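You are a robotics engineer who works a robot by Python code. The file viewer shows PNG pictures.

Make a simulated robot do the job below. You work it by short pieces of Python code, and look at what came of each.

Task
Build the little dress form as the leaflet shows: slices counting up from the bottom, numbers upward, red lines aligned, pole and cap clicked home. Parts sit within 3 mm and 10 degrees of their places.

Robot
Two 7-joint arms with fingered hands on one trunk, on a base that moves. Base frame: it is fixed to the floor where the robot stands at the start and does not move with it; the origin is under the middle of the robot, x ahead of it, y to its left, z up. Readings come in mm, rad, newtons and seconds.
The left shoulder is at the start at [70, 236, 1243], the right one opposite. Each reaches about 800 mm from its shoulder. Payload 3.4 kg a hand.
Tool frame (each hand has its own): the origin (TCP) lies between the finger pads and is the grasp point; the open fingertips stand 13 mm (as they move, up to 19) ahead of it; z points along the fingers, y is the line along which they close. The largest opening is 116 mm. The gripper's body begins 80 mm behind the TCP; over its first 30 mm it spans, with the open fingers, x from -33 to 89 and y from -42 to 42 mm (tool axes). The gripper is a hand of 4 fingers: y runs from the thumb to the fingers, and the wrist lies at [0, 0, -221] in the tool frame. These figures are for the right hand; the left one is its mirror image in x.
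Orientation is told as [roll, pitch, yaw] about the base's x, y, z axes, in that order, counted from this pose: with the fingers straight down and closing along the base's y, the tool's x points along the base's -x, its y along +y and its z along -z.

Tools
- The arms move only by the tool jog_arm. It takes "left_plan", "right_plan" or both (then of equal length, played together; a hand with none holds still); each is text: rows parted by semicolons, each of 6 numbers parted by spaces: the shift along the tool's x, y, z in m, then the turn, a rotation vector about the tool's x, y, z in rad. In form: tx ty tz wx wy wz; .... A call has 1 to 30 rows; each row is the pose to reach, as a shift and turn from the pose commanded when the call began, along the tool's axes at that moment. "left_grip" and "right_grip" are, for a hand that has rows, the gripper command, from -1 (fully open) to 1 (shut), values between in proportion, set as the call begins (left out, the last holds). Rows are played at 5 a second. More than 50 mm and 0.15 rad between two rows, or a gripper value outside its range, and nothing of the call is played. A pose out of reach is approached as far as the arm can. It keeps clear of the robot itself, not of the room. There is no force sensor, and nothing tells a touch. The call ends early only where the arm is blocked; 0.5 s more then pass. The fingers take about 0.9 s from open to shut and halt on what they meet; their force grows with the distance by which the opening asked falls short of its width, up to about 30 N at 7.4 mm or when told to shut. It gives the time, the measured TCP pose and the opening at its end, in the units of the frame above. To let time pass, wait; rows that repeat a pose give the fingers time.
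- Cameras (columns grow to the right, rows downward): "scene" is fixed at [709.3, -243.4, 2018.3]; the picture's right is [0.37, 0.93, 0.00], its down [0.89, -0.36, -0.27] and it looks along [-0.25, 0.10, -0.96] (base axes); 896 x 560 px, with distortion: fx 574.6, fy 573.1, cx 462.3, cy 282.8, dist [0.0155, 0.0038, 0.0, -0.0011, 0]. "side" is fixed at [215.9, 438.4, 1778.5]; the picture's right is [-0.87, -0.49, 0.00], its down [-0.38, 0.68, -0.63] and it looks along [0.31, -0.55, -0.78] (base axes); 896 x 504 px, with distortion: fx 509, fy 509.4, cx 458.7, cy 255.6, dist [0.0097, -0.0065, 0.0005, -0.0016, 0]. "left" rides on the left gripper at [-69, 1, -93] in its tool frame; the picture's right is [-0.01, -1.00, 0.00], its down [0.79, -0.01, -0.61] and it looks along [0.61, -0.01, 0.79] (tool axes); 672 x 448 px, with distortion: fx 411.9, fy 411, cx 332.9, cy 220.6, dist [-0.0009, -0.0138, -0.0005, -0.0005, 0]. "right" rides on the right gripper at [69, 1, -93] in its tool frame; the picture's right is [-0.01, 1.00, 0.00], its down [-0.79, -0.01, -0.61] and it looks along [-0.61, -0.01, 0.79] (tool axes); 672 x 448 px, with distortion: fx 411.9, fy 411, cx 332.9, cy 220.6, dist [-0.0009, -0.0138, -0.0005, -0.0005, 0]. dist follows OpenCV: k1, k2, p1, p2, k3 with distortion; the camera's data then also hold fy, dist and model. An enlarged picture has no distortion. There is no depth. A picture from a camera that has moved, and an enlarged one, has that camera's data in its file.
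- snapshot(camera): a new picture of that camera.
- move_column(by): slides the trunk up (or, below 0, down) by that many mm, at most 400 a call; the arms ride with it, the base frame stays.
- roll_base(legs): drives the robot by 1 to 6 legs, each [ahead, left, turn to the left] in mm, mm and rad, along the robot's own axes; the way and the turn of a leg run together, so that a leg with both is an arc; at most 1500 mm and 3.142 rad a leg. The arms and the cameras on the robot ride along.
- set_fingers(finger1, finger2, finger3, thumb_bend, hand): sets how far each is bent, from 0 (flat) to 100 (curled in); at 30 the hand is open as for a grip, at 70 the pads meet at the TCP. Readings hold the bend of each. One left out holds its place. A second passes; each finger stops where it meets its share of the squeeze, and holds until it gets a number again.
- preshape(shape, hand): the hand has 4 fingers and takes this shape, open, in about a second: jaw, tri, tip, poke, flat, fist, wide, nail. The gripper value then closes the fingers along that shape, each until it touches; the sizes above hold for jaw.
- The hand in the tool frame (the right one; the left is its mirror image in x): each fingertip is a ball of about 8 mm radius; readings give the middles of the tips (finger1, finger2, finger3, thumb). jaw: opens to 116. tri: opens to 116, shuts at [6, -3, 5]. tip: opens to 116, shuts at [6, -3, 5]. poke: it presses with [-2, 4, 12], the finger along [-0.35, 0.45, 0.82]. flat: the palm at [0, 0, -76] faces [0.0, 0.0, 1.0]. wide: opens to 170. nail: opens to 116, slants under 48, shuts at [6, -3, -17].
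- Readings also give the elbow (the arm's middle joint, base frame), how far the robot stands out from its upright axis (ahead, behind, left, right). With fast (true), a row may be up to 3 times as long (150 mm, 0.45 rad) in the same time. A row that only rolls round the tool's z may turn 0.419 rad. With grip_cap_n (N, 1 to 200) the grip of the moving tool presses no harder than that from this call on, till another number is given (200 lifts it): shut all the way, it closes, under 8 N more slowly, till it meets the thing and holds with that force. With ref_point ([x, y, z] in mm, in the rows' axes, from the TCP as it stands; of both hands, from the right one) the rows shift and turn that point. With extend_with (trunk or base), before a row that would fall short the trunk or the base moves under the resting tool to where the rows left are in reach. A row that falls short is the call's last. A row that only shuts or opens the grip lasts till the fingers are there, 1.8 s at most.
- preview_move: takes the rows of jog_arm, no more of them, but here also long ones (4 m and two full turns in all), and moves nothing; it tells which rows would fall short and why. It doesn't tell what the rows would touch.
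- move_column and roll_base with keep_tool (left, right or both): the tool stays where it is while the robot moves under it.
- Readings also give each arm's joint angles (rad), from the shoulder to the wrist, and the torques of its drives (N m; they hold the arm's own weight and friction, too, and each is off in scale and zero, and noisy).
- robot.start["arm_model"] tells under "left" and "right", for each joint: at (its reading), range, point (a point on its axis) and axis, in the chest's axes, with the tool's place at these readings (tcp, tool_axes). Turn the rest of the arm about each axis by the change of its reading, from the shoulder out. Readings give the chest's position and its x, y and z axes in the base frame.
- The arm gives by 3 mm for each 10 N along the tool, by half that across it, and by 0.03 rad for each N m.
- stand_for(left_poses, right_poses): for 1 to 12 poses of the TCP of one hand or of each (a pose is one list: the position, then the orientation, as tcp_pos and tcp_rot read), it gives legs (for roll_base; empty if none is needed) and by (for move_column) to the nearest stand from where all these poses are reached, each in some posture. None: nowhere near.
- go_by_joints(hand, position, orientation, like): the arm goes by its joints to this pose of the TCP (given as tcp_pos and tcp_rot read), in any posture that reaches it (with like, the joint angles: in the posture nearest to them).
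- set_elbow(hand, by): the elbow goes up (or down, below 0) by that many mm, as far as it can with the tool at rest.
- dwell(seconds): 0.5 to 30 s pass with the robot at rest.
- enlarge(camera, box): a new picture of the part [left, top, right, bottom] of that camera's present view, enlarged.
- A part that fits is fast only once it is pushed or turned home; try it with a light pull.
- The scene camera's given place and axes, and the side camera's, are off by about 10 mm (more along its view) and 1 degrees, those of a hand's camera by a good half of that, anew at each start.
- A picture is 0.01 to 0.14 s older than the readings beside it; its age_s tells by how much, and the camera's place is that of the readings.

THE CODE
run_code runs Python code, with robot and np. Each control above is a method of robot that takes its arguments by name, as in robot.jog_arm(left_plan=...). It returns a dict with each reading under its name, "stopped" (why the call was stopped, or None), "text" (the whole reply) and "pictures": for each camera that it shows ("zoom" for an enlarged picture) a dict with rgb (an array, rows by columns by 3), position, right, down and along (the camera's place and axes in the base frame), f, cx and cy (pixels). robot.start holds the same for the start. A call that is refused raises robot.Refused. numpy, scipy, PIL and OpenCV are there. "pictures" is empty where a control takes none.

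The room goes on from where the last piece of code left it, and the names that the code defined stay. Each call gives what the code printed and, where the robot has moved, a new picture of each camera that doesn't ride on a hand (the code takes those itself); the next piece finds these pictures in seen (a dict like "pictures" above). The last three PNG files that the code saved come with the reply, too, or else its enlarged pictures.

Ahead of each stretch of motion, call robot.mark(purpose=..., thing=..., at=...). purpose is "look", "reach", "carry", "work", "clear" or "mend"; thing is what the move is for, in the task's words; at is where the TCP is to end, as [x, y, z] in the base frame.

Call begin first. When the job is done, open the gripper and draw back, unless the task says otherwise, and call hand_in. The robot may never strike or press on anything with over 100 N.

Request:
begin()

```text
The code runs in /workdir/runs/start0.
clock: 0.0
left_tcp_pos: [409.4, 33.8, 1128.2]
left_tcp_rot: [0.002, -0.001, 0.001]
left_opening: 115.8
left_shape: jaw
left_bend: [30.0, 30.0, 30.0, 30.0]
left_fingertips: [[-18.8, 66.4, 5.0], [19.9, 66.2, 5.0], [19.3, -66.5, 5.3], [-18.7, -65.9, 4.3]]
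left_joint angles: [1.609, 0.396, -1.281, 1.785, -1.47, 1.859, -0.162]
left_joint torques: [10.49, -0.06, 5.16, -0.3, 0.04, -0.07, 0.0]
left_elbow: [330.2, 317.7, 1260.5]
right_tcp_pos: [324.5, -345.6, 1130.5]
right_tcp_rot: [0.001, 0.001, 0.0]
right_opening: 115.9
right_shape: jaw
right_bend: [30.0, 30.0, 30.0, 30.0]
right_fingertips: [[19.1, 65.4, 5.3], [-18.7, 65.3, 5.3], [-19.1, -66.4, 5.2], [18.9, -65.6, 5.5]]
right_joint angles: [0.511, 1.785, -0.183, 2.272, -1.208, 1.7, 2.22]
right_joint torques: [3.7, 6.17, 4.55, -1.9, -0.01, 0.04, 0.02]
right_elbow: [70.5, -504.2, 1304.7]
trunk travel left (down, up): [-750.0, 190.0]
robot x, y, heading: [-1.5, 4.2, 0.006]
stands out: [506.0, 263.0, 378.0, 578.0]
chest position: [1.9, -1.7, 1243.0]
chest axes: [[1.0, 0.0, -0.0022], [0.0, 1.0, 0.0012], [0.0022, -0.0012, 1.0]]
at 0 s; pictures: scene, side
```

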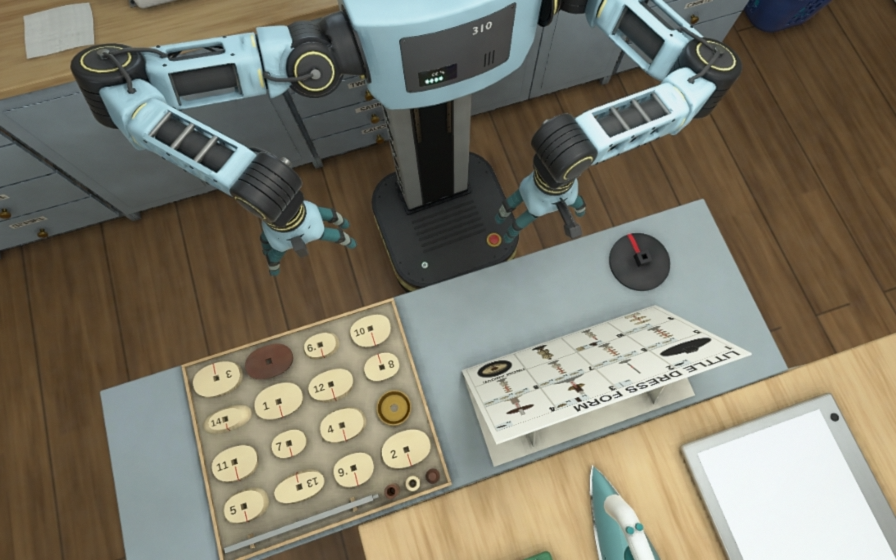

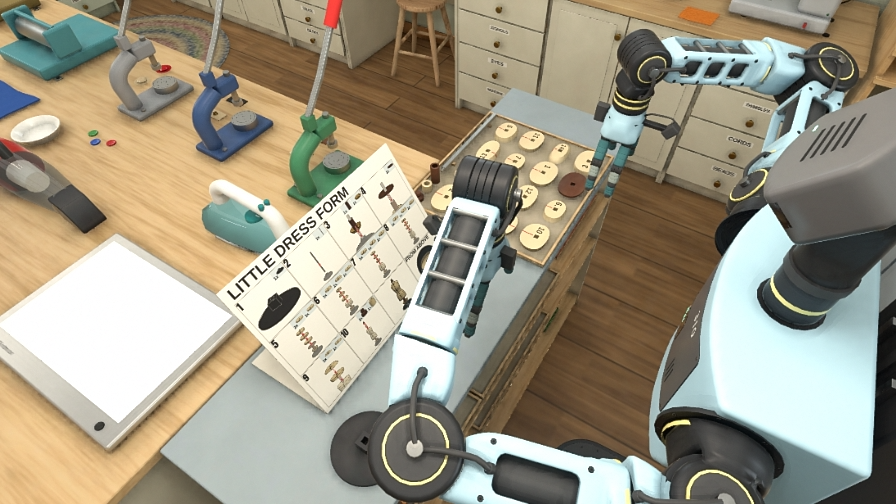

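```python
import json
from PIL import Image
print(robot.start.keys())
for k,v in robot.start['pictures'].items():
    print(k,{a:b for a,b in v.items() if a!='rgb'})
print(robot.start['arm_model'])
def sv(p,name):
    Image.fromarray(p['rgb']).save(name)
r=robot.enlarge(camera='side',box=[210,135,450,420]); print(r['text']); sv(r['pictures']['zoom'],'a.png')
r=robot.enlarge(camera='scene',box=[455,290,760,470]); sv(r['pictures']['zoom'],'b.png')
r=robot.enlarge(camera='scene',box=[170,290,460,560]); sv(r['pictures']['zoom'],'c.png')
```

```text
dict_keys(['stopped', 'text', 'clock', 'left_tcp_pos', 'left_tcp_rot', 'left_opening', 'left_shape', 'left_bend', 'left_fingertips', 'left_joint angles', 'left_joint torques', 'left_elbow', 'right_tcp_pos', 'right_tcp_rot', 'right_opening', 'right_shape', 'right_bend', 'right_fingertips', 'right_joint angles', 'right_joint torques', 'right_elbow', 'trunk travel left (down, up)', 'robot x, y, heading', 'stands out', 'chest position', 'chest axes', 'pictures', 'arm_model'])
scene {'position': array([ 709.3, -243.4, 2018.3]), 'right': array([0.3724, 0.9281, 0.    ]), 'down': array([ 0.8948, -0.3591, -0.2654]), 'along': array([-0.2463,  0.0988, -0.9642]), 'f': 574.6, 'cx': 462.3, 'cy': 282.8, 'fy': 573.1, 'dist': array([ 0.0155,  0.0038,  0.    , -0.0011,  0.    ]), 'model': 'radial', 'age_s': 0.084}
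right {'position': array([ 257.5, -345.4, 1224.6]), 'right': array([0.0092, 1.    , 0.0014]), 'down': array([ 0.7943, -0.0081,  0.6075]), 'along': array([ 0.6074, -0.0045, -0.7944]), 'f': 411.9, 'cx': 332.9, 'cy': 220.6, 'fy': 411.0, 'dist': array([-0.0009, -0.0138, -0.0005, -0.0005,  0.    ]), 'model': 'radial', 'age_s': 0.104}
left {'position': array([ 478.1,   35.5, 1221.2]), 'right': array([ 0.0087, -1.    , -0.0028]), 'down': array([-0.7946, -0.0087,  0.6072]), 'along': array([-0.6071, -0.0031, -0.7946]), 'f': 411.9, 'cx': 332.9, 'cy': 220.6, 'fy': 411.0, 'dist': array([-0.0009, -0.0138, -0.0005, -0.0005,  0.    ]), 'model': 'radial', 'age_s': 0.09}
side {'position': array([ 215.9,  438.4, 1778.5]), 'right': array([-0.8733, -0.4872,  0.    ]), 'down': array([-0.3781,  0.6778, -0.6306]), 'along': array([ 0.3072, -0.5507, -0.7761]), 'f': 509.0, 'cx': 458.7, 'cy': 255.6, 'fy': 509.4, 'dist': array([ 0.0097, -0.0065,  0.0005, -0.0016,  0.    ]), 'model': 'radial', 'age_s': 0.075}
{'left': {'at': [1.60902, 0.39671, -1.2816, 1.78565, -1.46957, 1.85912, -0.16232], 'range': [[-1.15192, 2.96706], [-0.40143, 2.56563], [-2.56563, 2.56563], [0.03491, 2.51327], [-2.86234, 2.86234], [-2.00713, 2.00713], [-3.00197, 3.00197]], 'point': [[67.3, 170.6, 0.0], [67.3, 237.5, 0.0], [142.9, 269.2, 3.0], [329.7, 317.9, 18.7], [372.6, 231.4, 49.3], [404.3, 36.3, 108.4], [404.5, 36.2, 53.4]], 'axis': [[0.0, -1.0, 0.0012], [-0.0405, 0.0012, 0.9992], [-0.9216, -0.3864, -0.0369], [0.1488, -0.2641, -0.9529], [-0.1538, 0.9458, -0.2862], [0.9869, 0.1614, 0.0033], [-0.0036, 0.0014, 1.0]], 'slides': [False, False, False, False, False, False, False], 'tcp': [405.1, 35.9, -113.0], 'tool_axes': [[-1.0, 0.0002, -0.0036], [0.0002, 1.0, -0.0014], [0.0036, -0.0014, -1.0]]}, 'right': {'at': [0.51191, 1.78582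, -0.18413, 2.27172, -1.20847, 1.69943, 2.22093], 'range': [[-1.15192, 2.96706], [-0.40143, 2.56563], [-2.56563, 2.56563], [0.03491, 2.51327], [-2.86234, 2.86234], [-2.00713, 2.00713], [-3.00197, 3.00197]], 'point': [[67.3, -167.7, 0.4], [67.3, -234.6, 0.5], [58.7, -314.8, 15.8], [65.7, -502.9, 61.0], [157.5, -466.7, 83.8], [320.3, -342.8, 110.6], [320.5, -342.8, 55.6]], 'axis': [[0.0, -1.0, 0.0012], [-0.8708, -0.0006, -0.4917], [-0.1049, -0.9768, 0.1869], [-0.3129, 0.2108, 0.9261], [0.789, 0.6004, 0.1299], [-0.6053, 0.796, -0.003], [0.0032, -0.0013, -1.0]], 'slides': [False, False, False, False, False, False, False], 'tcp': [321.0, -343.1, -110.8], 'tool_axes': [[-1.0, 0.0, -0.0032], [0.0, 1.0, -0.0013], [0.0032, -0.0013, -1.0]]}}
1.78 times; it has an f, cx and cy of its own
at 0 s; pictures: a.png, b.png, c.png
```

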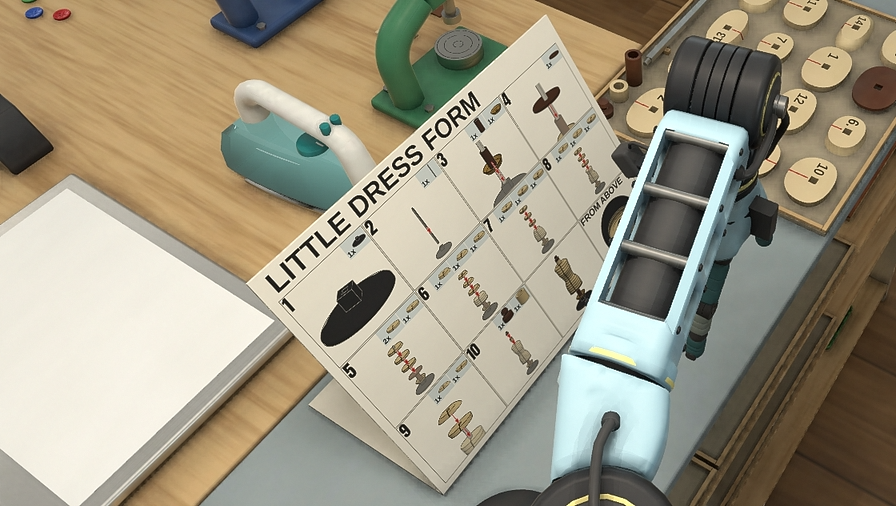

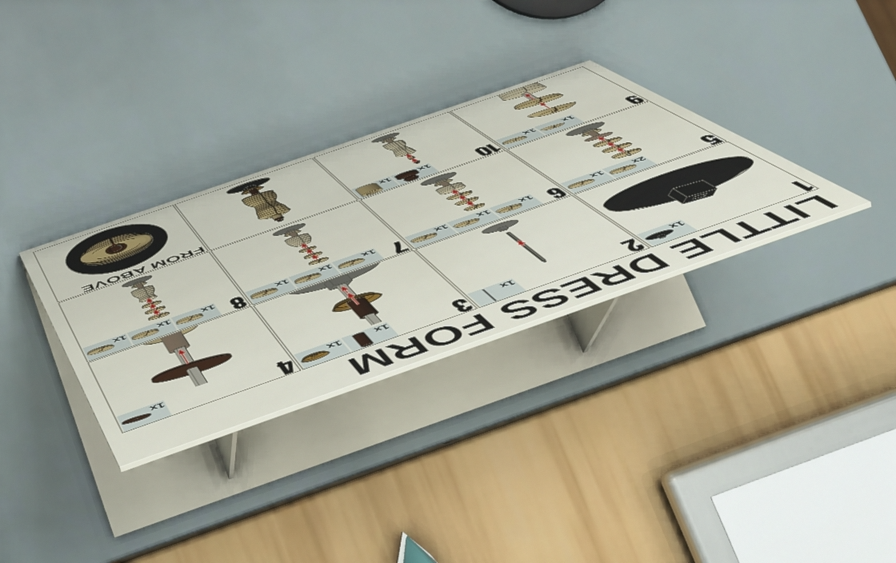

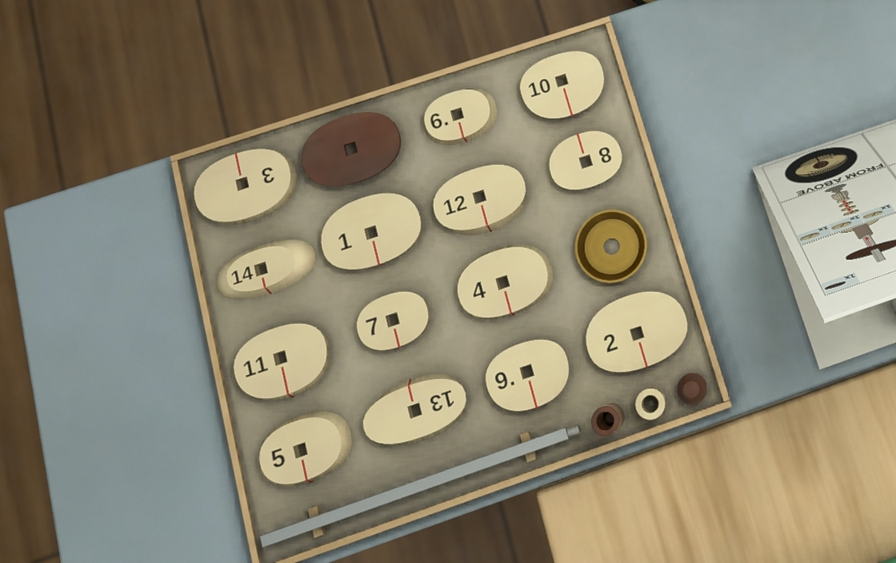

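```python
import cv2
def zoom(cam,box,name=None):
    r=robot.enlarge(camera=cam,box=box); p=r['pictures']['zoom']
    if name: sv(p,name)
    return p
zoom('side',[290,190,440,275],'a.png')
zoom('side',[230,255,380,340],'b.png')
zoom('side',[285,320,435,405],'c.png')
```

```text
at 0 s; pictures: a.png, b.png, c.png
```

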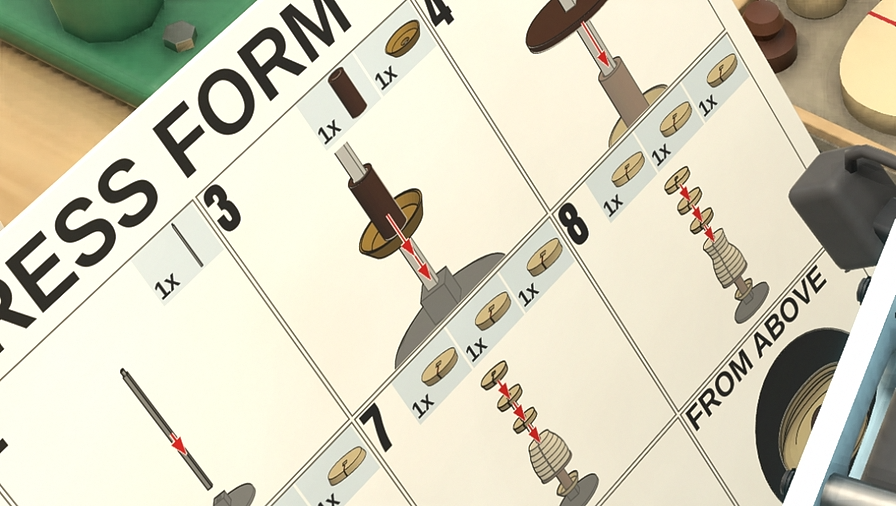

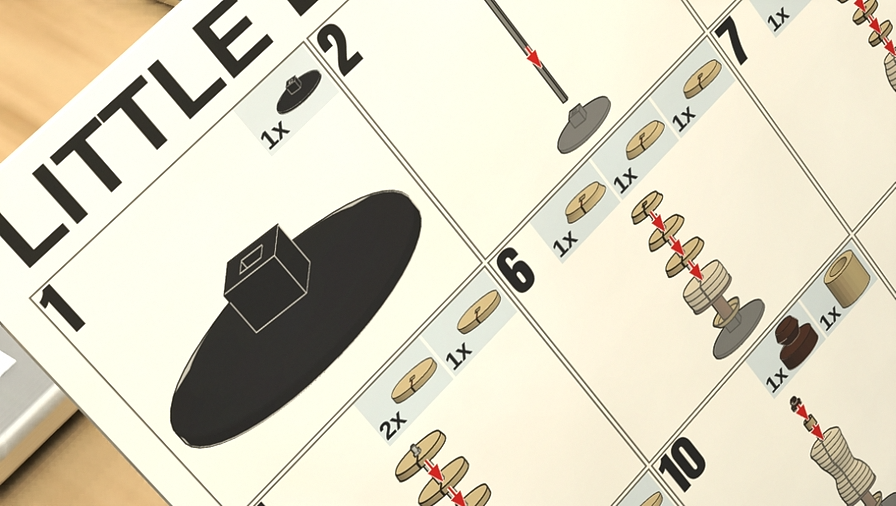

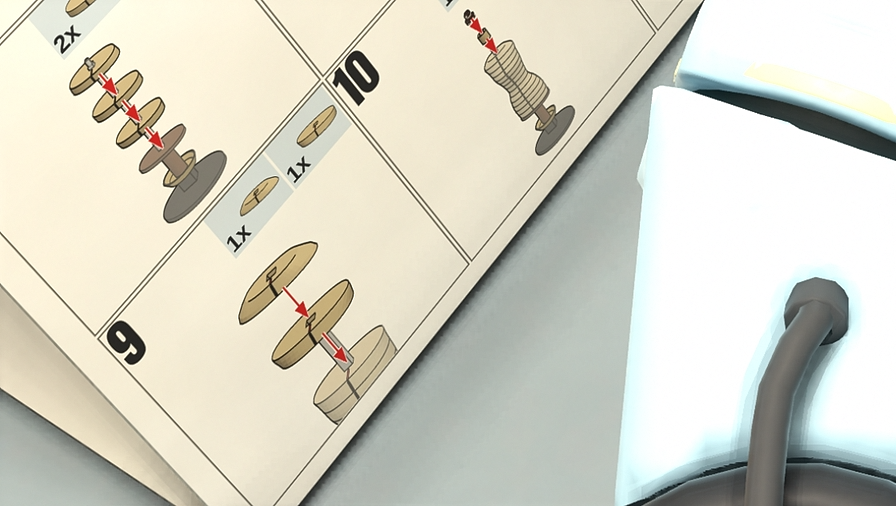

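```python
zoom('scene',[460,345,610,440],'a.png')
zoom('scene',[565,205,715,300],'b.png')
zoom('scene',[330,430,460,520],'c.png')
```

```text
at 0 s; pictures: a.png, b.png, c.png
```

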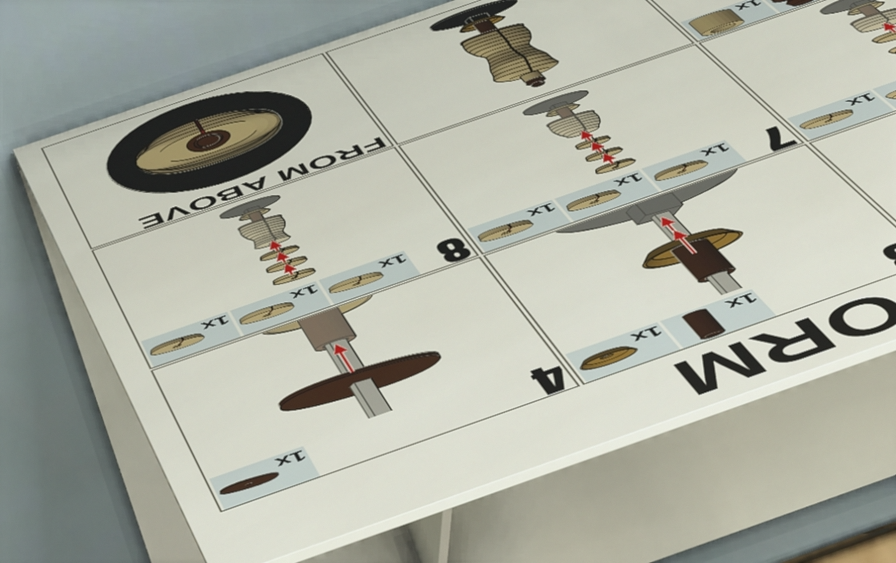

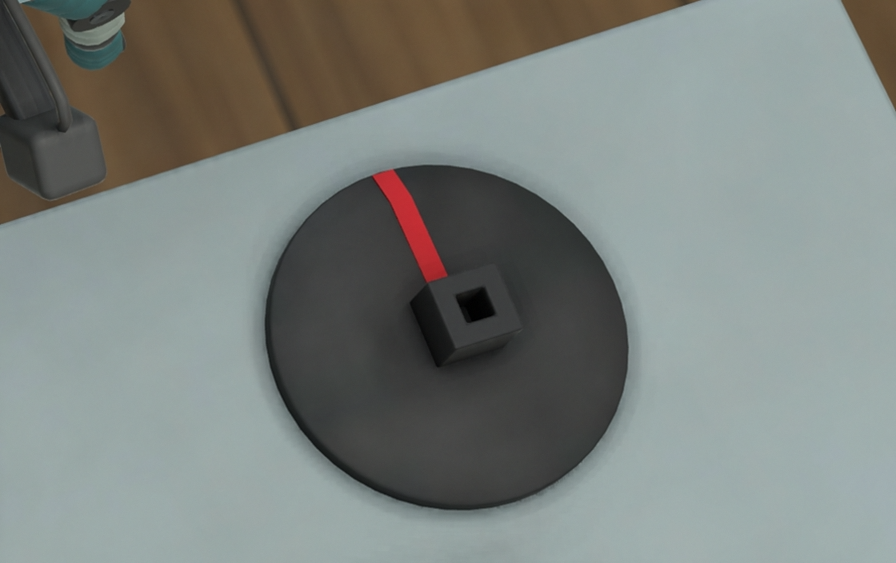

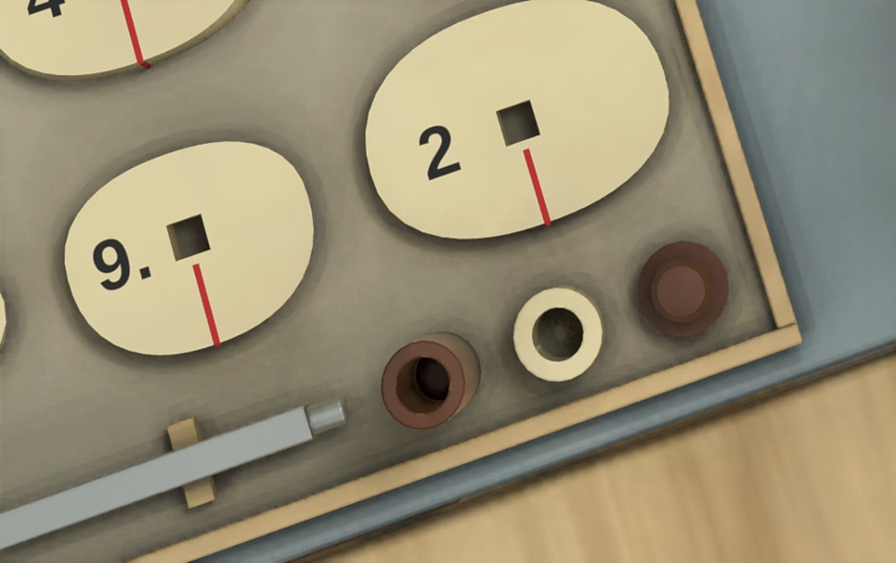

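```python
for c,n in (('left','a.png'),('right','b.png')):
    r=robot.snapshot(camera=c); sv(r['pictures'][c],n)
zoom('side',[400,90,620,270],'c.png')
```

```text
at 0 s; pictures: a.png, b.png, c.png
```

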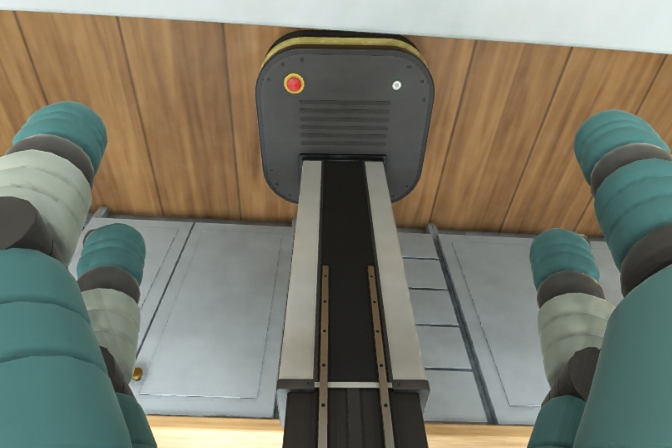

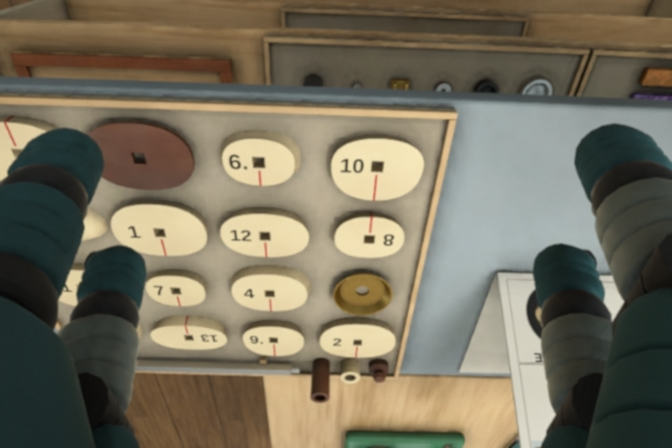

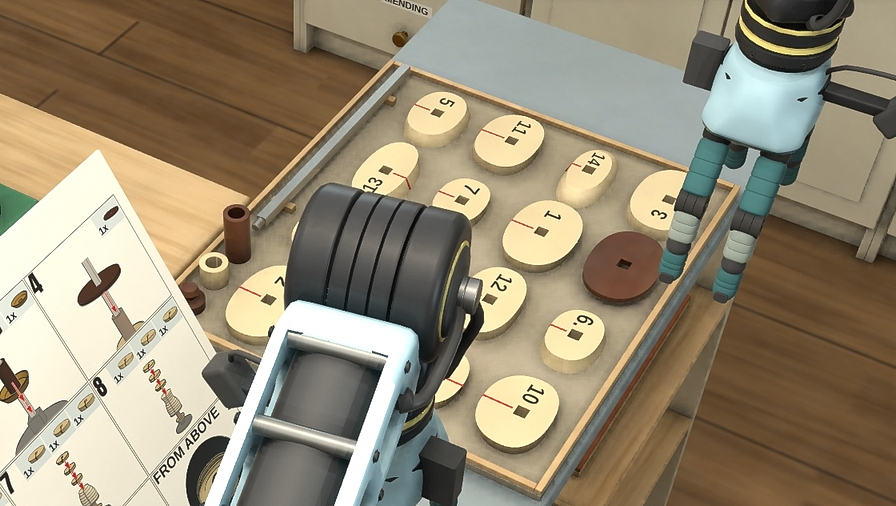

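```python
from scipy.spatial.transform import Rotation as Rot
from scipy.optimize import least_squares
np.set_printoptions(precision=2,suppress=True,linewidth=160)
def ray(p,uv):
    uv=np.atleast_2d(np.array(uv,float))
    K=np.array([[p['f'],0,p['cx']],[0,p.get('fy',p['f']),p['cy']],[0,0,1]])
    d=np.array(p.get('dist',np.zeros(5)),float)
    n=cv2.undistortPoints(uv[:,None,:],K,d)[:,0,:]
    v=n[:,0:1]*p['right']+n[:,1:2]*p['down']+p['along']
    return v/np.linalg.norm(v,axis=1,keepdims=True)
def onz(p,uv,z):
    v=ray(p,uv); t=(z-p['position'][2])/v[:,2]
    return np.squeeze(p['position']+v*t[:,None])
def proj(p,X):
    X=np.atleast_2d(np.array(X,float))-p['position']
    c=np.stack([X@p['right'],X@p['down'],X@p['along']],1)
    K=np.array([[p['f'],0,p['cx']],[0,p.get('fy',p['f']),p['cy']],[0,0,1]])
    d=np.array(p.get('dist',np.zeros(5)),float)
    return np.squeeze(cv2.projectPoints(c,np.zeros(3),np.zeros(3),K,d)[0])
def tri(obs):
    A=np.zeros((3,3));b=np.zeros(3)
    for p,uv in obs:
        v=ray(p,uv)[0];M=np.eye(3)-np.outer(v,v);A+=M;b+=M@p['position']
    X=np.linalg.solve(A,b)
    return X,[np.linalg.norm(np.cross(X-p['position'],ray(p,uv)[0])) for p,uv in obs]
Zs=zoom('scene',[170,290,460,560]); Zd=zoom('side',[400,90,620,270]); R0=robot.snapshot(camera='right')['pictures']['right']
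print({a:b for a,b in Zs.items() if a!='rgb'})
for n,a,b,c in [('10',(561,80),(521,411),(377,166)),('6',(457,114),(572,335),(259,162)),('1',(371,232),(540,231),(159,232)),('pl',(350,148),(624,264),(139,158)),('7',(392,320),(459,199),(175,290)),('5',(300,450),(437,113),None),('11',(280,357),(507,139),None),('neck',(650,403),(213,262),(350,377)),('tube',(604,420),(237,212),(320,394))]:
    print(n,tri([(Zs,a),(Zd,b)]), tri([(Zs,a),(R0,c)]) if c else '')
zoom('scene',[205,490,355,560],'a.png')
zoom('side',[310,400,410,500],'b.png')
zoom('side',[400,140,490,220],'c.png')
```

```text
{'position': array([ 709.3, -243.4, 2018.3]), 'right': array([0.37, 0.93, 0.  ]), 'down': array([ 0.89, -0.36, -0.27]), 'along': array([-0.25,  0.1 , -0.96]), 'f': 1200.1, 'cx': 753.6, 'cy': -15.1, 'age_s': 0.084}
10 (array([ 439.42, -333.51,  885.96]), [np.float64(0.4406760291817698), np.float64(0.4406760291817269)]) (array([ 441.76, -319.94,  909.32]), [np.float64(12.271112798100962), np.float64(12.271112798100997)])
6 (array([ 434.94, -435.29,  887.32]), [np.float64(1.5993024594574312), np.float64(1.599302459457489)]) (array([ 438.14, -422.92,  902.45]), [np.float64(10.52612839646347), np.float64(10.526128396463294)])
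1 (array([ 510.88, -542.27,  890.55]), [np.float64(1.9462127040594972), np.float64(1.9462127040596306)]) (array([ 514.53, -530.69,  904.59]), [np.float64(8.997403425419826), np.float64(8.997403425419783)])
pl (array([ 428.11, -538.67,  889.52]), [np.float64(0.9517853884638268), np.float64(0.9517853884636864)]) (array([ 433.01, -528.25,  899.33]), [np.float64(8.548907615329593), np.float64(8.548907615329856)])
7 (array([ 594.05, -546.68,  891.19]), [np.float64(3.198635553549983), np.float64(3.1986355535501207)]) (array([ 595.68, -534.11,  908.01]), [np.float64(9.821695652849726), np.float64(9.821695652849835)])
5 (array([ 669.33, -654.9 ,  890.6 ]), [np.float64(3.1271240083435483), np.float64(3.1271240083436975)]) 
11 (array([ 588.74, -647.35,  894.86]), [np.float64(4.459626578715897), np.float64(4.4596265787159295)]) 
neck (array([ 747.28, -354.39,  897.12]), [np.float64(3.2797588300651372), np.float64(3.2797588300648712)]) (array([ 742.33, -340.25,  926.96]), [np.float64(13.066341447365996), np.float64(13.066341447365975)])
tube (array([ 744.3 , -392.94,  927.66]), [np.float64(2.968229751240929), np.float64(2.9682297512411693)]) (array([ 740.65, -378.33,  951.01]), [np.float64(12.998045149799953), np.float64(12.998045149800044)])
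at 0 s; pictures: a.png, b.png, c.png
```

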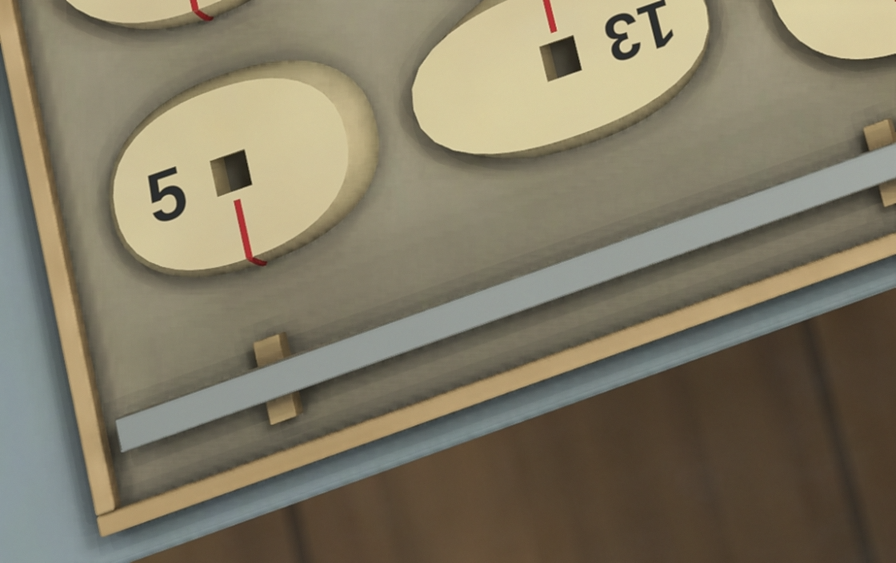

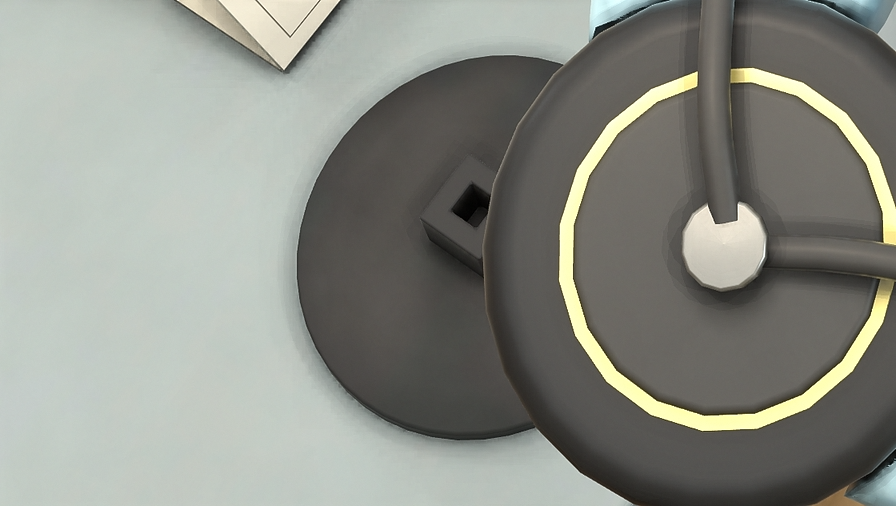

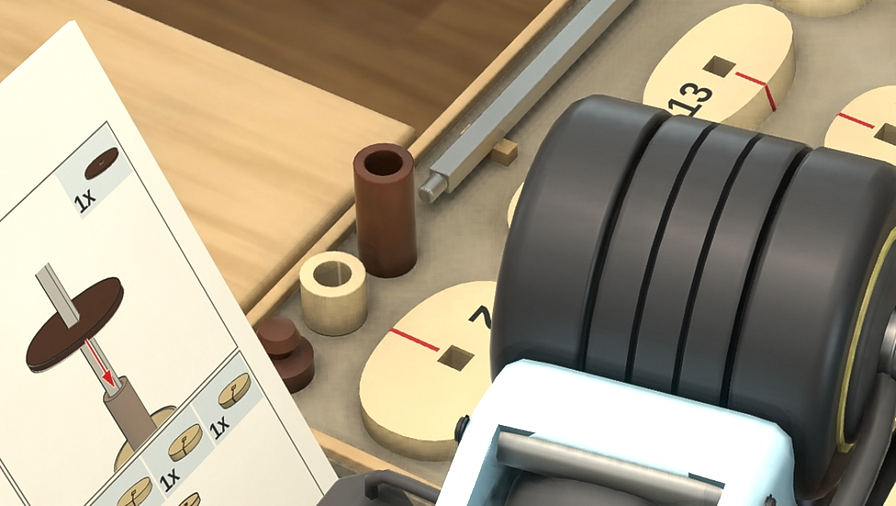

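```python
Zb=zoom('scene',[565,205,715,300]); Zb2=zoom('side',[310,400,410,500])
print('hole',tri([(Zb,(475,304)),(Zb2,(472,205))]))
X,_=tri([(Zb,(475,304)),(Zb2,(472,205))])
print(onz(Zb,[(456,293),(489,286),(496,314),(465,322)],X[2]))
print(onz(Zb,[(427,284),(497,264),(523,328),(452,349)],X[2]))
print(onz(Zb,[(265,320),(628,345),(430,165),(465,509),(384,172)],872))
Zp=zoom('scene',[205,490,355,560]); Zq=zoom('scene',[330,430,460,520])
print(onz(Zp,[(116,421),(123,451)],890),onz(Zq,[(304,406),(312,438),(345,412)],890))
S0=robot.start['pictures']['scene'];D0=robot.start['pictures']['side']
print('table',onz(S0,[(101,391),(703,199),(788,368),(125,559)],870))
print('leaflet',tri([(S0,(751,354)),(D0,(218,294))]),tri([(S0,(486,441)),(D0,(387,144))]),tri([(S0,(656,305)),(D0,(328,412))]))
F1=zoom('scene',[240,190,390,290],'a.png')
F2=zoom('scene',[465,160,615,260],'b.png')
F3=zoom('side',[540,110,690,210],'c.png')
```

```text
hole (array([508.67, 245.32, 884.89]), [np.float64(1.8572525892083775), np.float64(1.8572525892083074)])
[[501.15 239.72 884.89]
 [503.14 251.63 884.89]
 [513.3  249.25 884.89]
 [511.89 237.86 884.89]]
[[494.38 231.77 884.89]
 [496.9  257.91 884.89]
 [521.42 255.69 884.89]
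 [519.07 229.2  884.89]]
[[482.62 177.97 872.  ]
 [538.73 292.92 872.  ]
 [452.02 258.24 872.  ]
 [570.97 212.58 872.  ]
 [448.28 241.75 872.  ]]
[[ 721.73 -708.45  890.  ]
 [ 730.53 -708.75  890.  ]] [[ 736.54 -433.78  890.  ]
 [ 745.79 -434.56  890.  ]
 [ 742.62 -423.1   890.  ]]
table [[ 357.3  -862.45  870.  ]
 [ 434.95  425.73  870.  ]
 [ 819.63  408.55  870.  ]
 [ 671.61 -886.19  870.  ]]
leaflet (array([ 757.36,  223.07, 1128.32]), [np.float64(3.4833516089299645), np.float64(3.4833516089297625)]) (array([ 729.28, -205.83, 1131.39]), [np.float64(8.17130656024508), np.float64(8.171306560244963)]) (array([607.93, 230.35, 859.68]), [np.float64(1.5500622167539502), np.float64(1.5500622167541276)])
at 0 s; pictures: a.png, b.png, c.png
```

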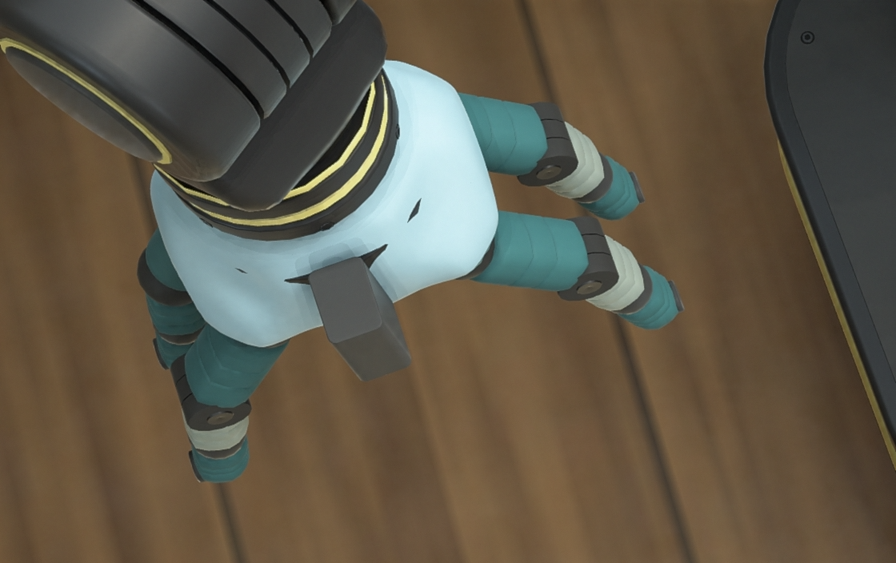

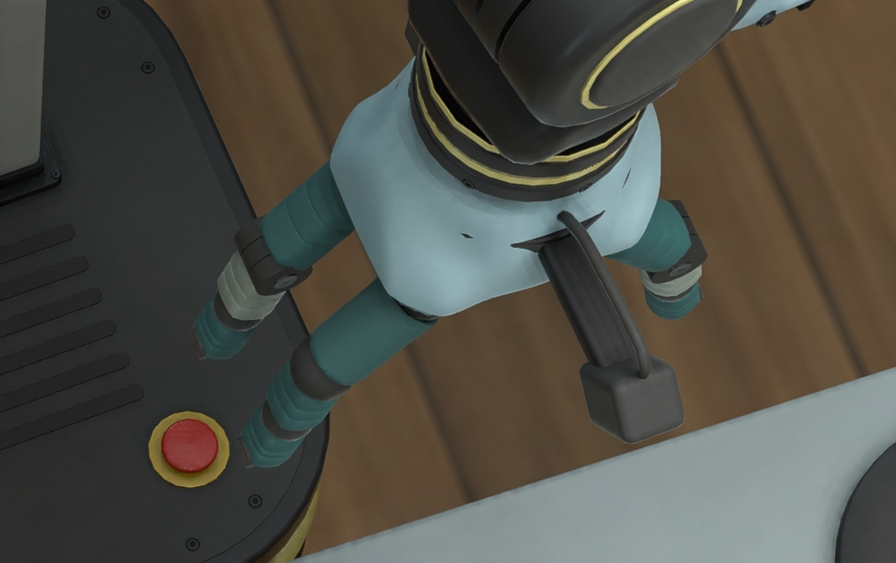

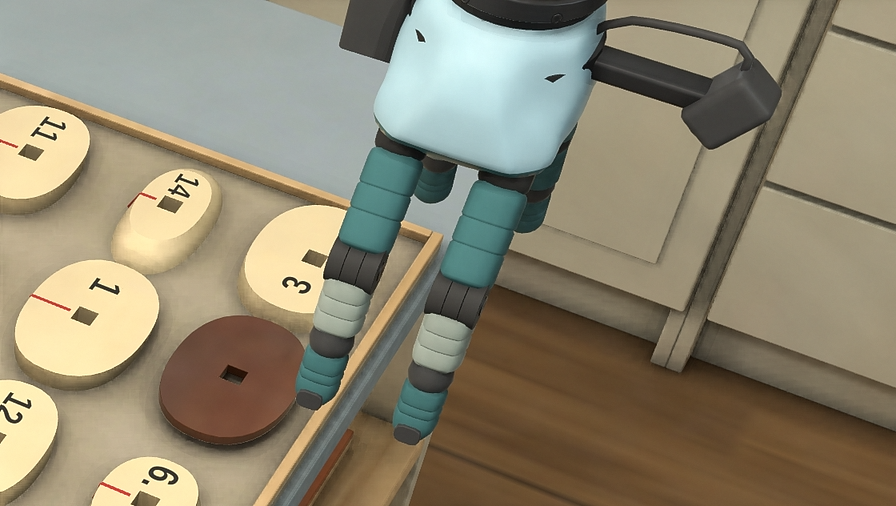

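```python
R00=np.diag([-1.,1,-1])
def Rof(rpy): return Rot.from_euler('xyz',rpy).as_matrix()@R00
def rpyof(R): return Rot.from_matrix(R@R00.T).as_euler('xyz')
st=robot.start
def tips(r,h): return np.array(r[h+'_tcp_pos'])+np.array(r[h+'_fingertips'])@Rof(r[h+'_tcp_rot']).T
def over(p,pts,name,rad=8,scale=1):
    im=p['rgb'].copy()
    for X in np.atleast_2d(pts):
        uv=proj(p,X); d=(X-p['position'])@p['along']
        if d>0 and abs(uv).max()<5000:
            cv2.circle(im,(int(uv[0]*16),int(uv[1]*16)),int(rad*p['f']/d*16),(255,0,255),1,cv2.LINE_AA,4)
    Image.fromarray(im).save(name)
over(F1,tips(st,'right'),'a.png');over(F3,tips(st,'right'),'b.png')
Rz=zoom('right',[0,0,672,448]); over(Rz,tips(st,'right'),'c.png')
print(Rz['rgb'].shape,{a:b for a,b in Rz.items() if a!='rgb'})
print(robot.snapshot(camera='right')['text'])
```

```text
(448, 672, 3) {'position': array([ 257.5, -345.4, 1224.6]), 'right': array([0.01, 1.  , 0.  ]), 'down': array([ 0.79, -0.01,  0.61]), 'along': array([ 0.61, -0.  , -0.79]), 'f': 404.5, 'cx': 332.1, 'cy': 220.1, 'age_s': 0.104}
taken
at 0 s; pictures: a.png, b.png, c.png
```

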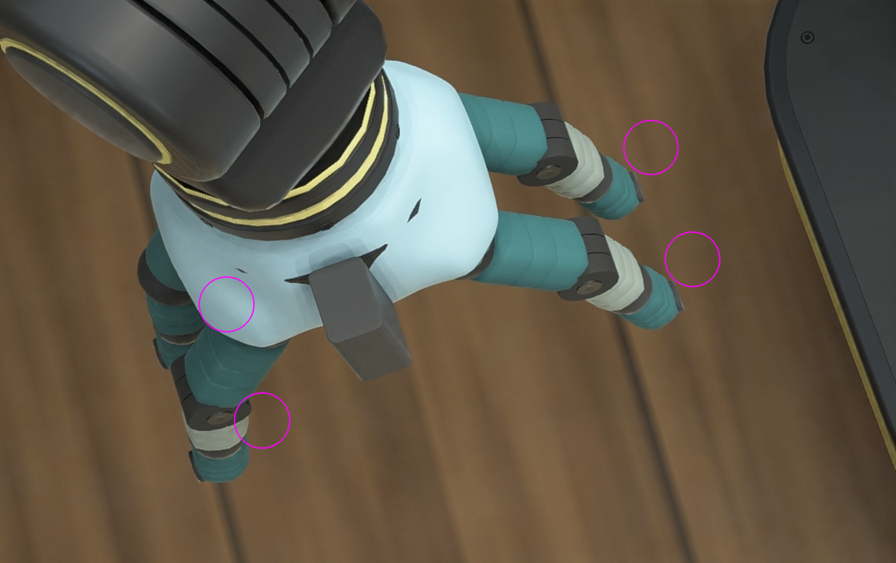

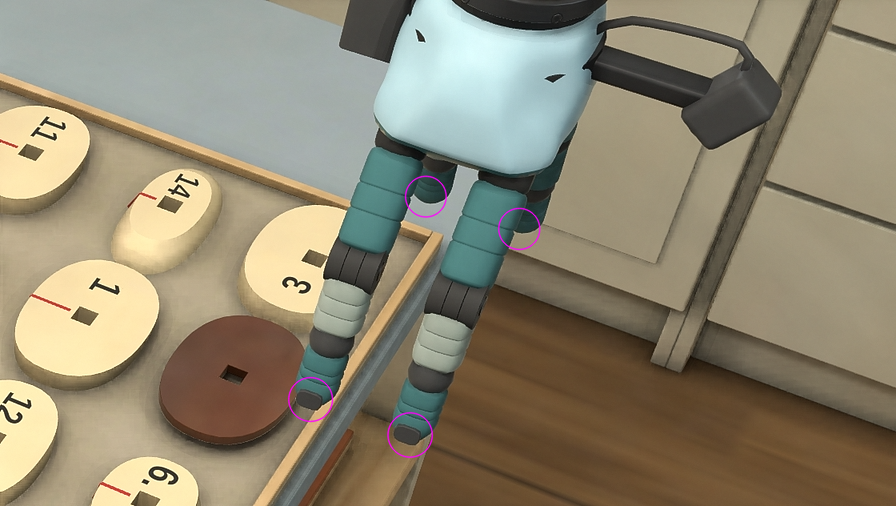

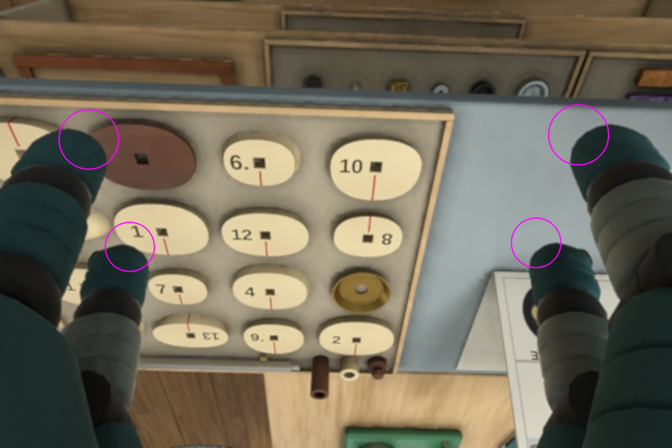

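```python
T=[zoom('right',b,n) for b,n in (([0,100,224,330],'a.png'),([448,100,672,330],'b.png'),([210,120,450,420],'c.png'))]
for t in T: print(t['rgb'].shape,t['f'],t['cx'],t['cy'])
```

```text
(448, 672, 3) 794.6 675.5 234.5
(448, 672, 3) 792.6 -2.0 234.5
(448, 672, 3) 612.6 340.1 149.8
at 0 s; pictures: a.png, b.png, c.png
```

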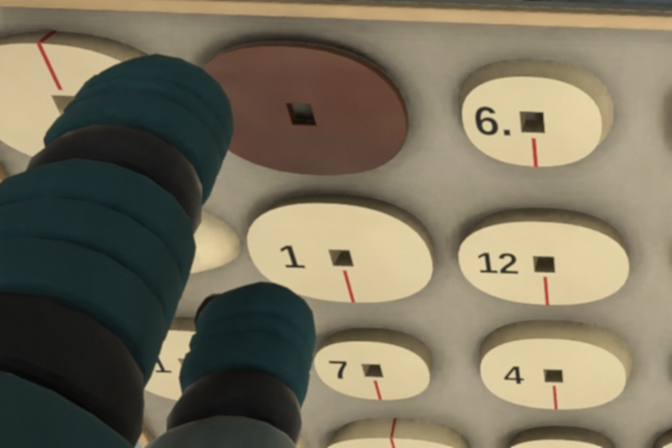

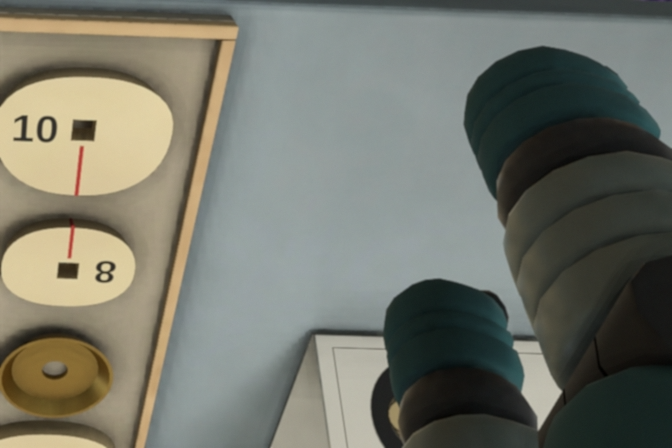

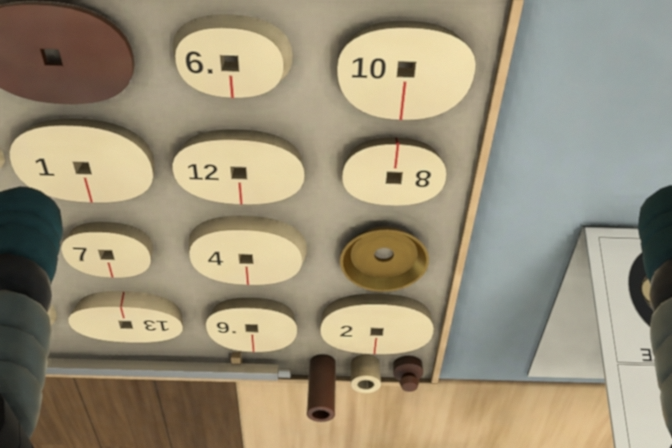

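```python
SIZE={'scene':(896,560),'side':(896,504),'right':(672,448),'left':(672,448)}
def zat(cam,uv,k=6):
    W,H=SIZE[cam]; w,h=W/k,H/k
    l=int(round(min(max(uv[0]-w/2,0),W-w-1))); t=int(round(min(max(uv[1]-h/2,0),H-h-1)))
    return zoom(cam,[l,t,l+int(np.ceil(w)),t+int(np.ceil(h))])
def axes(p): return np.stack([p['right'],p['down'],p['along']],1)
def ncoord(p,uv):
    uv=np.atleast_2d(np.array(uv,float))
    K=np.array([[p['f'],0,p['cx']],[0,p.get('fy',p['f']),p['cy']],[0,0,1]])
    return np.squeeze(cv2.undistortPoints(uv[:,None,:],K,np.array(p.get('dist',np.zeros(5)),float))[:,0,:])
def n2uv(p,n):
    n=np.atleast_2d(n)
    K=np.array([[p['f'],0,p['cx']],[0,p.get('fy',p['f']),p['cy']],[0,0,1]])
    return np.squeeze(cv2.projectPoints(np.c_[n,np.ones(len(n))],np.zeros(3),np.zeros(3),K,np.array(p.get('dist',np.zeros(5)),float))[0])
def hole(p,uv,rad,frac=0.82):
    g=cv2.GaussianBlur(p['rgb'][...,0].astype(np.float32),(0,0),0.8)
    u,v=int(uv[0]),int(uv[1]);r=int(rad)
    x0,y0=max(u-r,0),max(v-r,0)
    sub=g[y0:v+r,x0:u+r]; top=np.percentile(sub,65)
    m=(sub<top*frac).astype(np.uint8)
    m=cv2.morphologyEx(m,cv2.MORPH_OPEN,np.ones((3,3),np.uint8))
    n,lab,stt,cen=cv2.connectedComponentsWithStats(m)
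    best=min([i for i in range(1,n) if stt[i,4]>0.03*r*r],key=lambda i:np.hypot(cen[i][0]+x0-uv[0],cen[i][1]+y0-uv[1]))
    c=max(cv2.findContours((lab==best).astype(np.uint8),cv2.RETR_EXTERNAL,cv2.CHAIN_APPROX_NONE)[0],key=len)
    hull=cv2.convexHull(c); M=cv2.moments(hull)
    return np.array([M['m10']/M['m00']+x0,M['m01']/M['m00']+y0]),hull[:,0,:]+[x0,y0]
sc={'3':(242,183),'6':(457,114),'10':(561,80),'14':(261,269),'1':(371,232),'12':(479,196),'8':(586,161),'11':(280,357),'7':(392,320),'4':(502,282),'5':(300,450),'13':(415,410),'9':(527,371),'2':(637,333)}
sd={'10':(521,411),'6':(572,335),'1':(540,231),'7':(459,199),'5':(437,113),'11':(507,139),'14':(584,176),'12':(488,301),'13':(387,172),'2':(272,299),'3':(668,202)}
rh={'10':(377,166),'6':(259,162),'1':(159,232),'12':(265,236),'8':(369,239),'7':(175,290),'4':(269,293),'13':(188,338),'9':(274,339),'2':(357,342)}
OBS=[];tiles=[]
for cam,P,full,d in (('scene',Zs,S0,sc),('side',Zd,D0,sd),('right',R0,R0,rh)):
    for k,uv in d.items():
        n=ncoord(P,uv); z=zat(cam,n2uv(full,n)); u=n2uv(z,n)
        c,hull=hole(z,u,60 if cam=='right' else 36)
        OBS.append((cam,0,k,ncoord(z,c),1/z['f']))
        im=z['rgb'].copy(); cv2.polylines(im,[hull.astype(np.int32)],True,(0,255,0),1); cv2.circle(im,tuple(int(round(a)) for a in c),2,(255,0,255),-1)
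        im=cv2.copyMakeBorder(im,60,60,60,60,0); tiles.append(im[int(c[1]):int(c[1])+120,int(c[0]):int(c[0])+120])
while len(tiles)%9: tiles.append(np.zeros((120,120,3),np.uint8))
Image.fromarray(np.vstack([np.hstack(tiles[i:i+9]) for i in range(0,len(tiles),9)])).save('a.png')
```

```text
at 0 s; pictures: a.png
```

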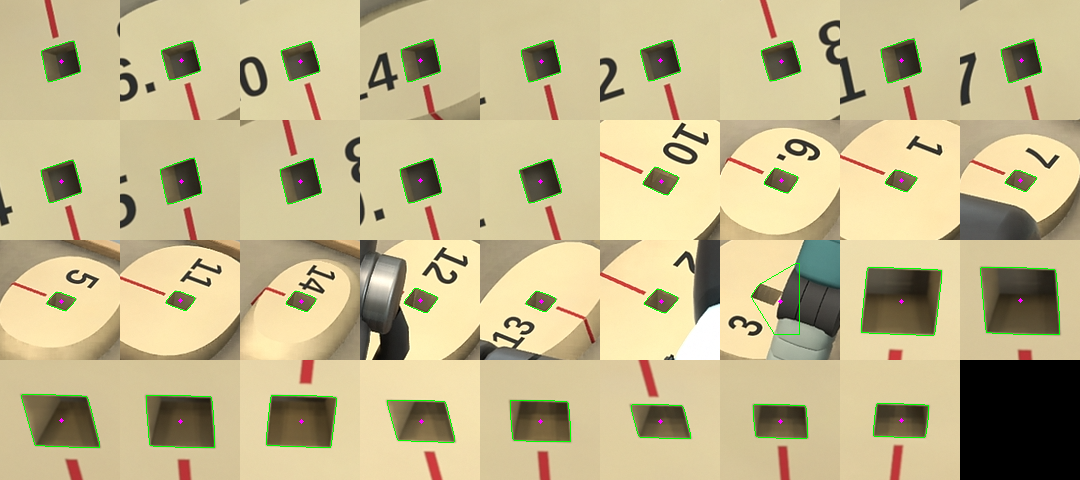

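```python
OBS=[o for o in OBS if not(o[0]=='side' and o[2]=='3')]
VIEWS={('scene',0):S0,('side',0):D0,('right',0):R0}
VIEWS={k:dict(pos=v['position'].copy(),A=Rot.from_matrix(axes(v)).as_matrix()) for k,v in VIEWS.items()}
tr,tl=tips(st,'right'),tips(st,'left')
ANCH=[('scene',0,tr[0],ncoord(F1,(617,193)),2/900),('scene',0,tr[1],ncoord(F1,(657,303)),2/900),('scene',0,tr[2],ncoord(F1,(222,459)),2/900),
('scene',0,tl[2],ncoord(F2,(222,335)),2/900),('scene',0,tl[3],ncoord(F2,(268,443)),2/900),('scene',0,tl[0],ncoord(F2,(673,297)),2/900),
('side',0,tr[1],ncoord(F3,(316,387)),2/950),('side',0,tr[0],ncoord(F3,(415,422)),2/950),('side',0,tr[2],ncoord(F3,(433,186)),2/950),
('right',0,tr[3],ncoord(T[0],(160,130)),2/100),('right',0,tr[2],ncoord(T[0],(258,338)),2/125),('right',0,tr[0],ncoord(T[1],(538,120)),2/100),('right',0,tr[1],ncoord(T[1],(442,336)),2/125)]
OBS+=[('scene',0,'sock',ncoord(Zb,(476,303.5)),2/3400),('side',0,'sock',ncoord(Zb2,(472,205)),3/3000)]
SL=[str(i) for i in range(1,15)]
CAL={}
def ba(verbose=True):
    global CAL,LM,VC
    names=sorted({o[2] for o in OBS}); hv=[k for k in VIEWS if k[0]=='right']
    cams=['scene','side','right']
    def unpack(x):
        cal={c:x[6*i:6*i+6] for i,c in enumerate(cams)}; j=18
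        vc={k:x[j+6*i:j+6*i+6] for i,k in enumerate(hv)}; j+=6*len(hv)
        lm={n:x[j+3*i:j+3*i+3] for i,n in enumerate(names)}
        return cal,vc,lm,x[-1]
    def pose(cal,vc,k):
        v=VIEWS[k];c=cal[k[0]]
        pos=v['pos']+v['A']@c[:3];A=v['A']@Rot.from_rotvec(c[3:]/1000).as_matrix()
        if k in vc: pos=pos+vc[k][:3];A=Rot.from_rotvec(vc[k][3:]/1000).as_matrix()@A
        return pos,A
    def res(x):
        cal,vc,lm,zs=unpack(x);P={k:pose(cal,vc,k) for k in VIEWS};r=[]
        for c,i,n,nc,s in OBS:
            pos,A=P[(c,i)];q=(lm[n]-pos)@A;r.append((q[:2]/q[2]-nc)/s)
        for c,i,X,nc,s in ANCH:
            pos,A=P[(c,i)];q=(X-pos)@A;r.append((q[:2]/q[2]-nc)/s)
        for c in cams:
            k=0.6 if c=='right' else 1
            r.append(cal[c]/(k*np.array([8,8,14,12,12,12])))
        for k in hv: r.append(vc[k]/np.array([1,1,1,2,2,2]))
        r.append(np.array([(lm[n][2]-zs)/0.3 for n in names if n in SL]))
        return np.concatenate(r)
    x0=[np.zeros(18+6*len(hv))]
    for n in names:
        if 'LM' in globals() and n in LM: x0.append(LM[n])
        else:
            o=[o for o in OBS if o[2]==n][0];v=VIEWS[(o[0],o[1])];d=v['A']@np.r_[o[3],1];x0.append(v['pos']+d*(890-v['pos'][2])/d[2])
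    s=least_squares(res,np.concatenate(x0+[[890]]),loss='soft_l1',f_scale=2,x_scale='jac')
    CAL,VC,LM,zs=unpack(s.x)
    cov=np.linalg.inv(s.jac.T@s.jac);sd_=np.sqrt(np.diag(cov))
    if verbose:
        for i,c in enumerate(cams): print(c,CAL[c],'+-',sd_[6*i:6*i+6])
        print('zs',zs,sd_[-1],'rms',np.sqrt(np.mean(s.fun[:2*len(OBS)]**2)),'anch',s.fun[2*len(OBS):2*len(OBS)+2*len(ANCH)])
        for k in hv: print(k,VC[k])
        for i,n in enumerate(names): j=18+6*len(hv)+3*i; print(n,LM[n],sd_[j:j+3])
    return s
def fix(p,cam,view=None):
    q=dict(p);c=CAL[cam];A=Rot.from_matrix(axes(p)).as_matrix()
    pos=p['position']+A@c[:3];A=A@Rot.from_rotvec(c[3:]/1000).as_matrix()
    if view is not None:
        v=VC[(cam,view)];pos=pos+v[:3];A=Rot.from_rotvec(v[3:]/1000).as_matrix()@A
    q['position']=pos;q['right'],q['down'],q['along']=A.T
    return q
s=ba()
```

```text
scene [  2.95   0.71 -10.35  16.15  11.74 -12.52] +- [4.39 5.05 3.9  5.01 4.13 3.18]
side [-3.65  2.41 -4.21 -3.38  0.84 -0.1 ] +- [3.4  2.55 4.04 2.12 2.99 3.16]
right [-0.51 -6.02  9.07  9.71 -8.89 -2.39] +- [1.38 1.34 1.44 2.83 3.53 3.35]
zs 900.0614790961218 1.7905128486055815 rms 0.11445238375647142 anch [-0.51 -0.06 -0.58  0.09  0.05 -0.19  0.01  0.04  0.66  0.08  0.2   0.02 -0.15 -0.32 -0.13 -0.26 -0.62 -0.47  0.53 -0.75  0.12 -0.05  0.11 -0.62 -0.12 -0.31]
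('right', 0) [-0.11 -0.02 -0.23 -0.57  0.63 -0.21]
1 [ 506.26 -520.84  900.03] [1.45 1.6  1.79]
10 [ 434.41 -312.18  900.06] [1.   0.88 1.78]
11 [ 583.   -627.11  900.05] [1.89 2.14 1.82]
12 [ 511.16 -418.45  900.02] [1.29 1.24 1.79]
13 [ 669.28 -528.56  900.1 ] [1.98 1.91 1.82]
14 [ 501.54 -623.2   900.06] [1.68 2.   1.81]
2 [ 679.07 -323.73  900.12] [1.79 1.44 1.83]
3 [ 420.09 -619.34  900.06] [1.57 1.93 1.82]
4 [ 592.67 -422.3   900.05] [1.56 1.41 1.8 ]
5 [ 664.36 -630.99  900.05] [2.15 2.31 1.82]
6 [ 429.61 -414.59  900.03] [1.08 1.13 1.8 ]
7 [ 587.84 -524.72  900.07] [1.7  1.73 1.8 ]
8 [ 515.9  -316.01  900.07] [1.22 1.02 1.79]
9 [ 674.2  -426.16  900.09] [1.85 1.61 1.82]
sock [498.5  261.13 917.68] [2.15 2.49 2.79]
at 0 s; pictures: none, as the robot has not moved
```

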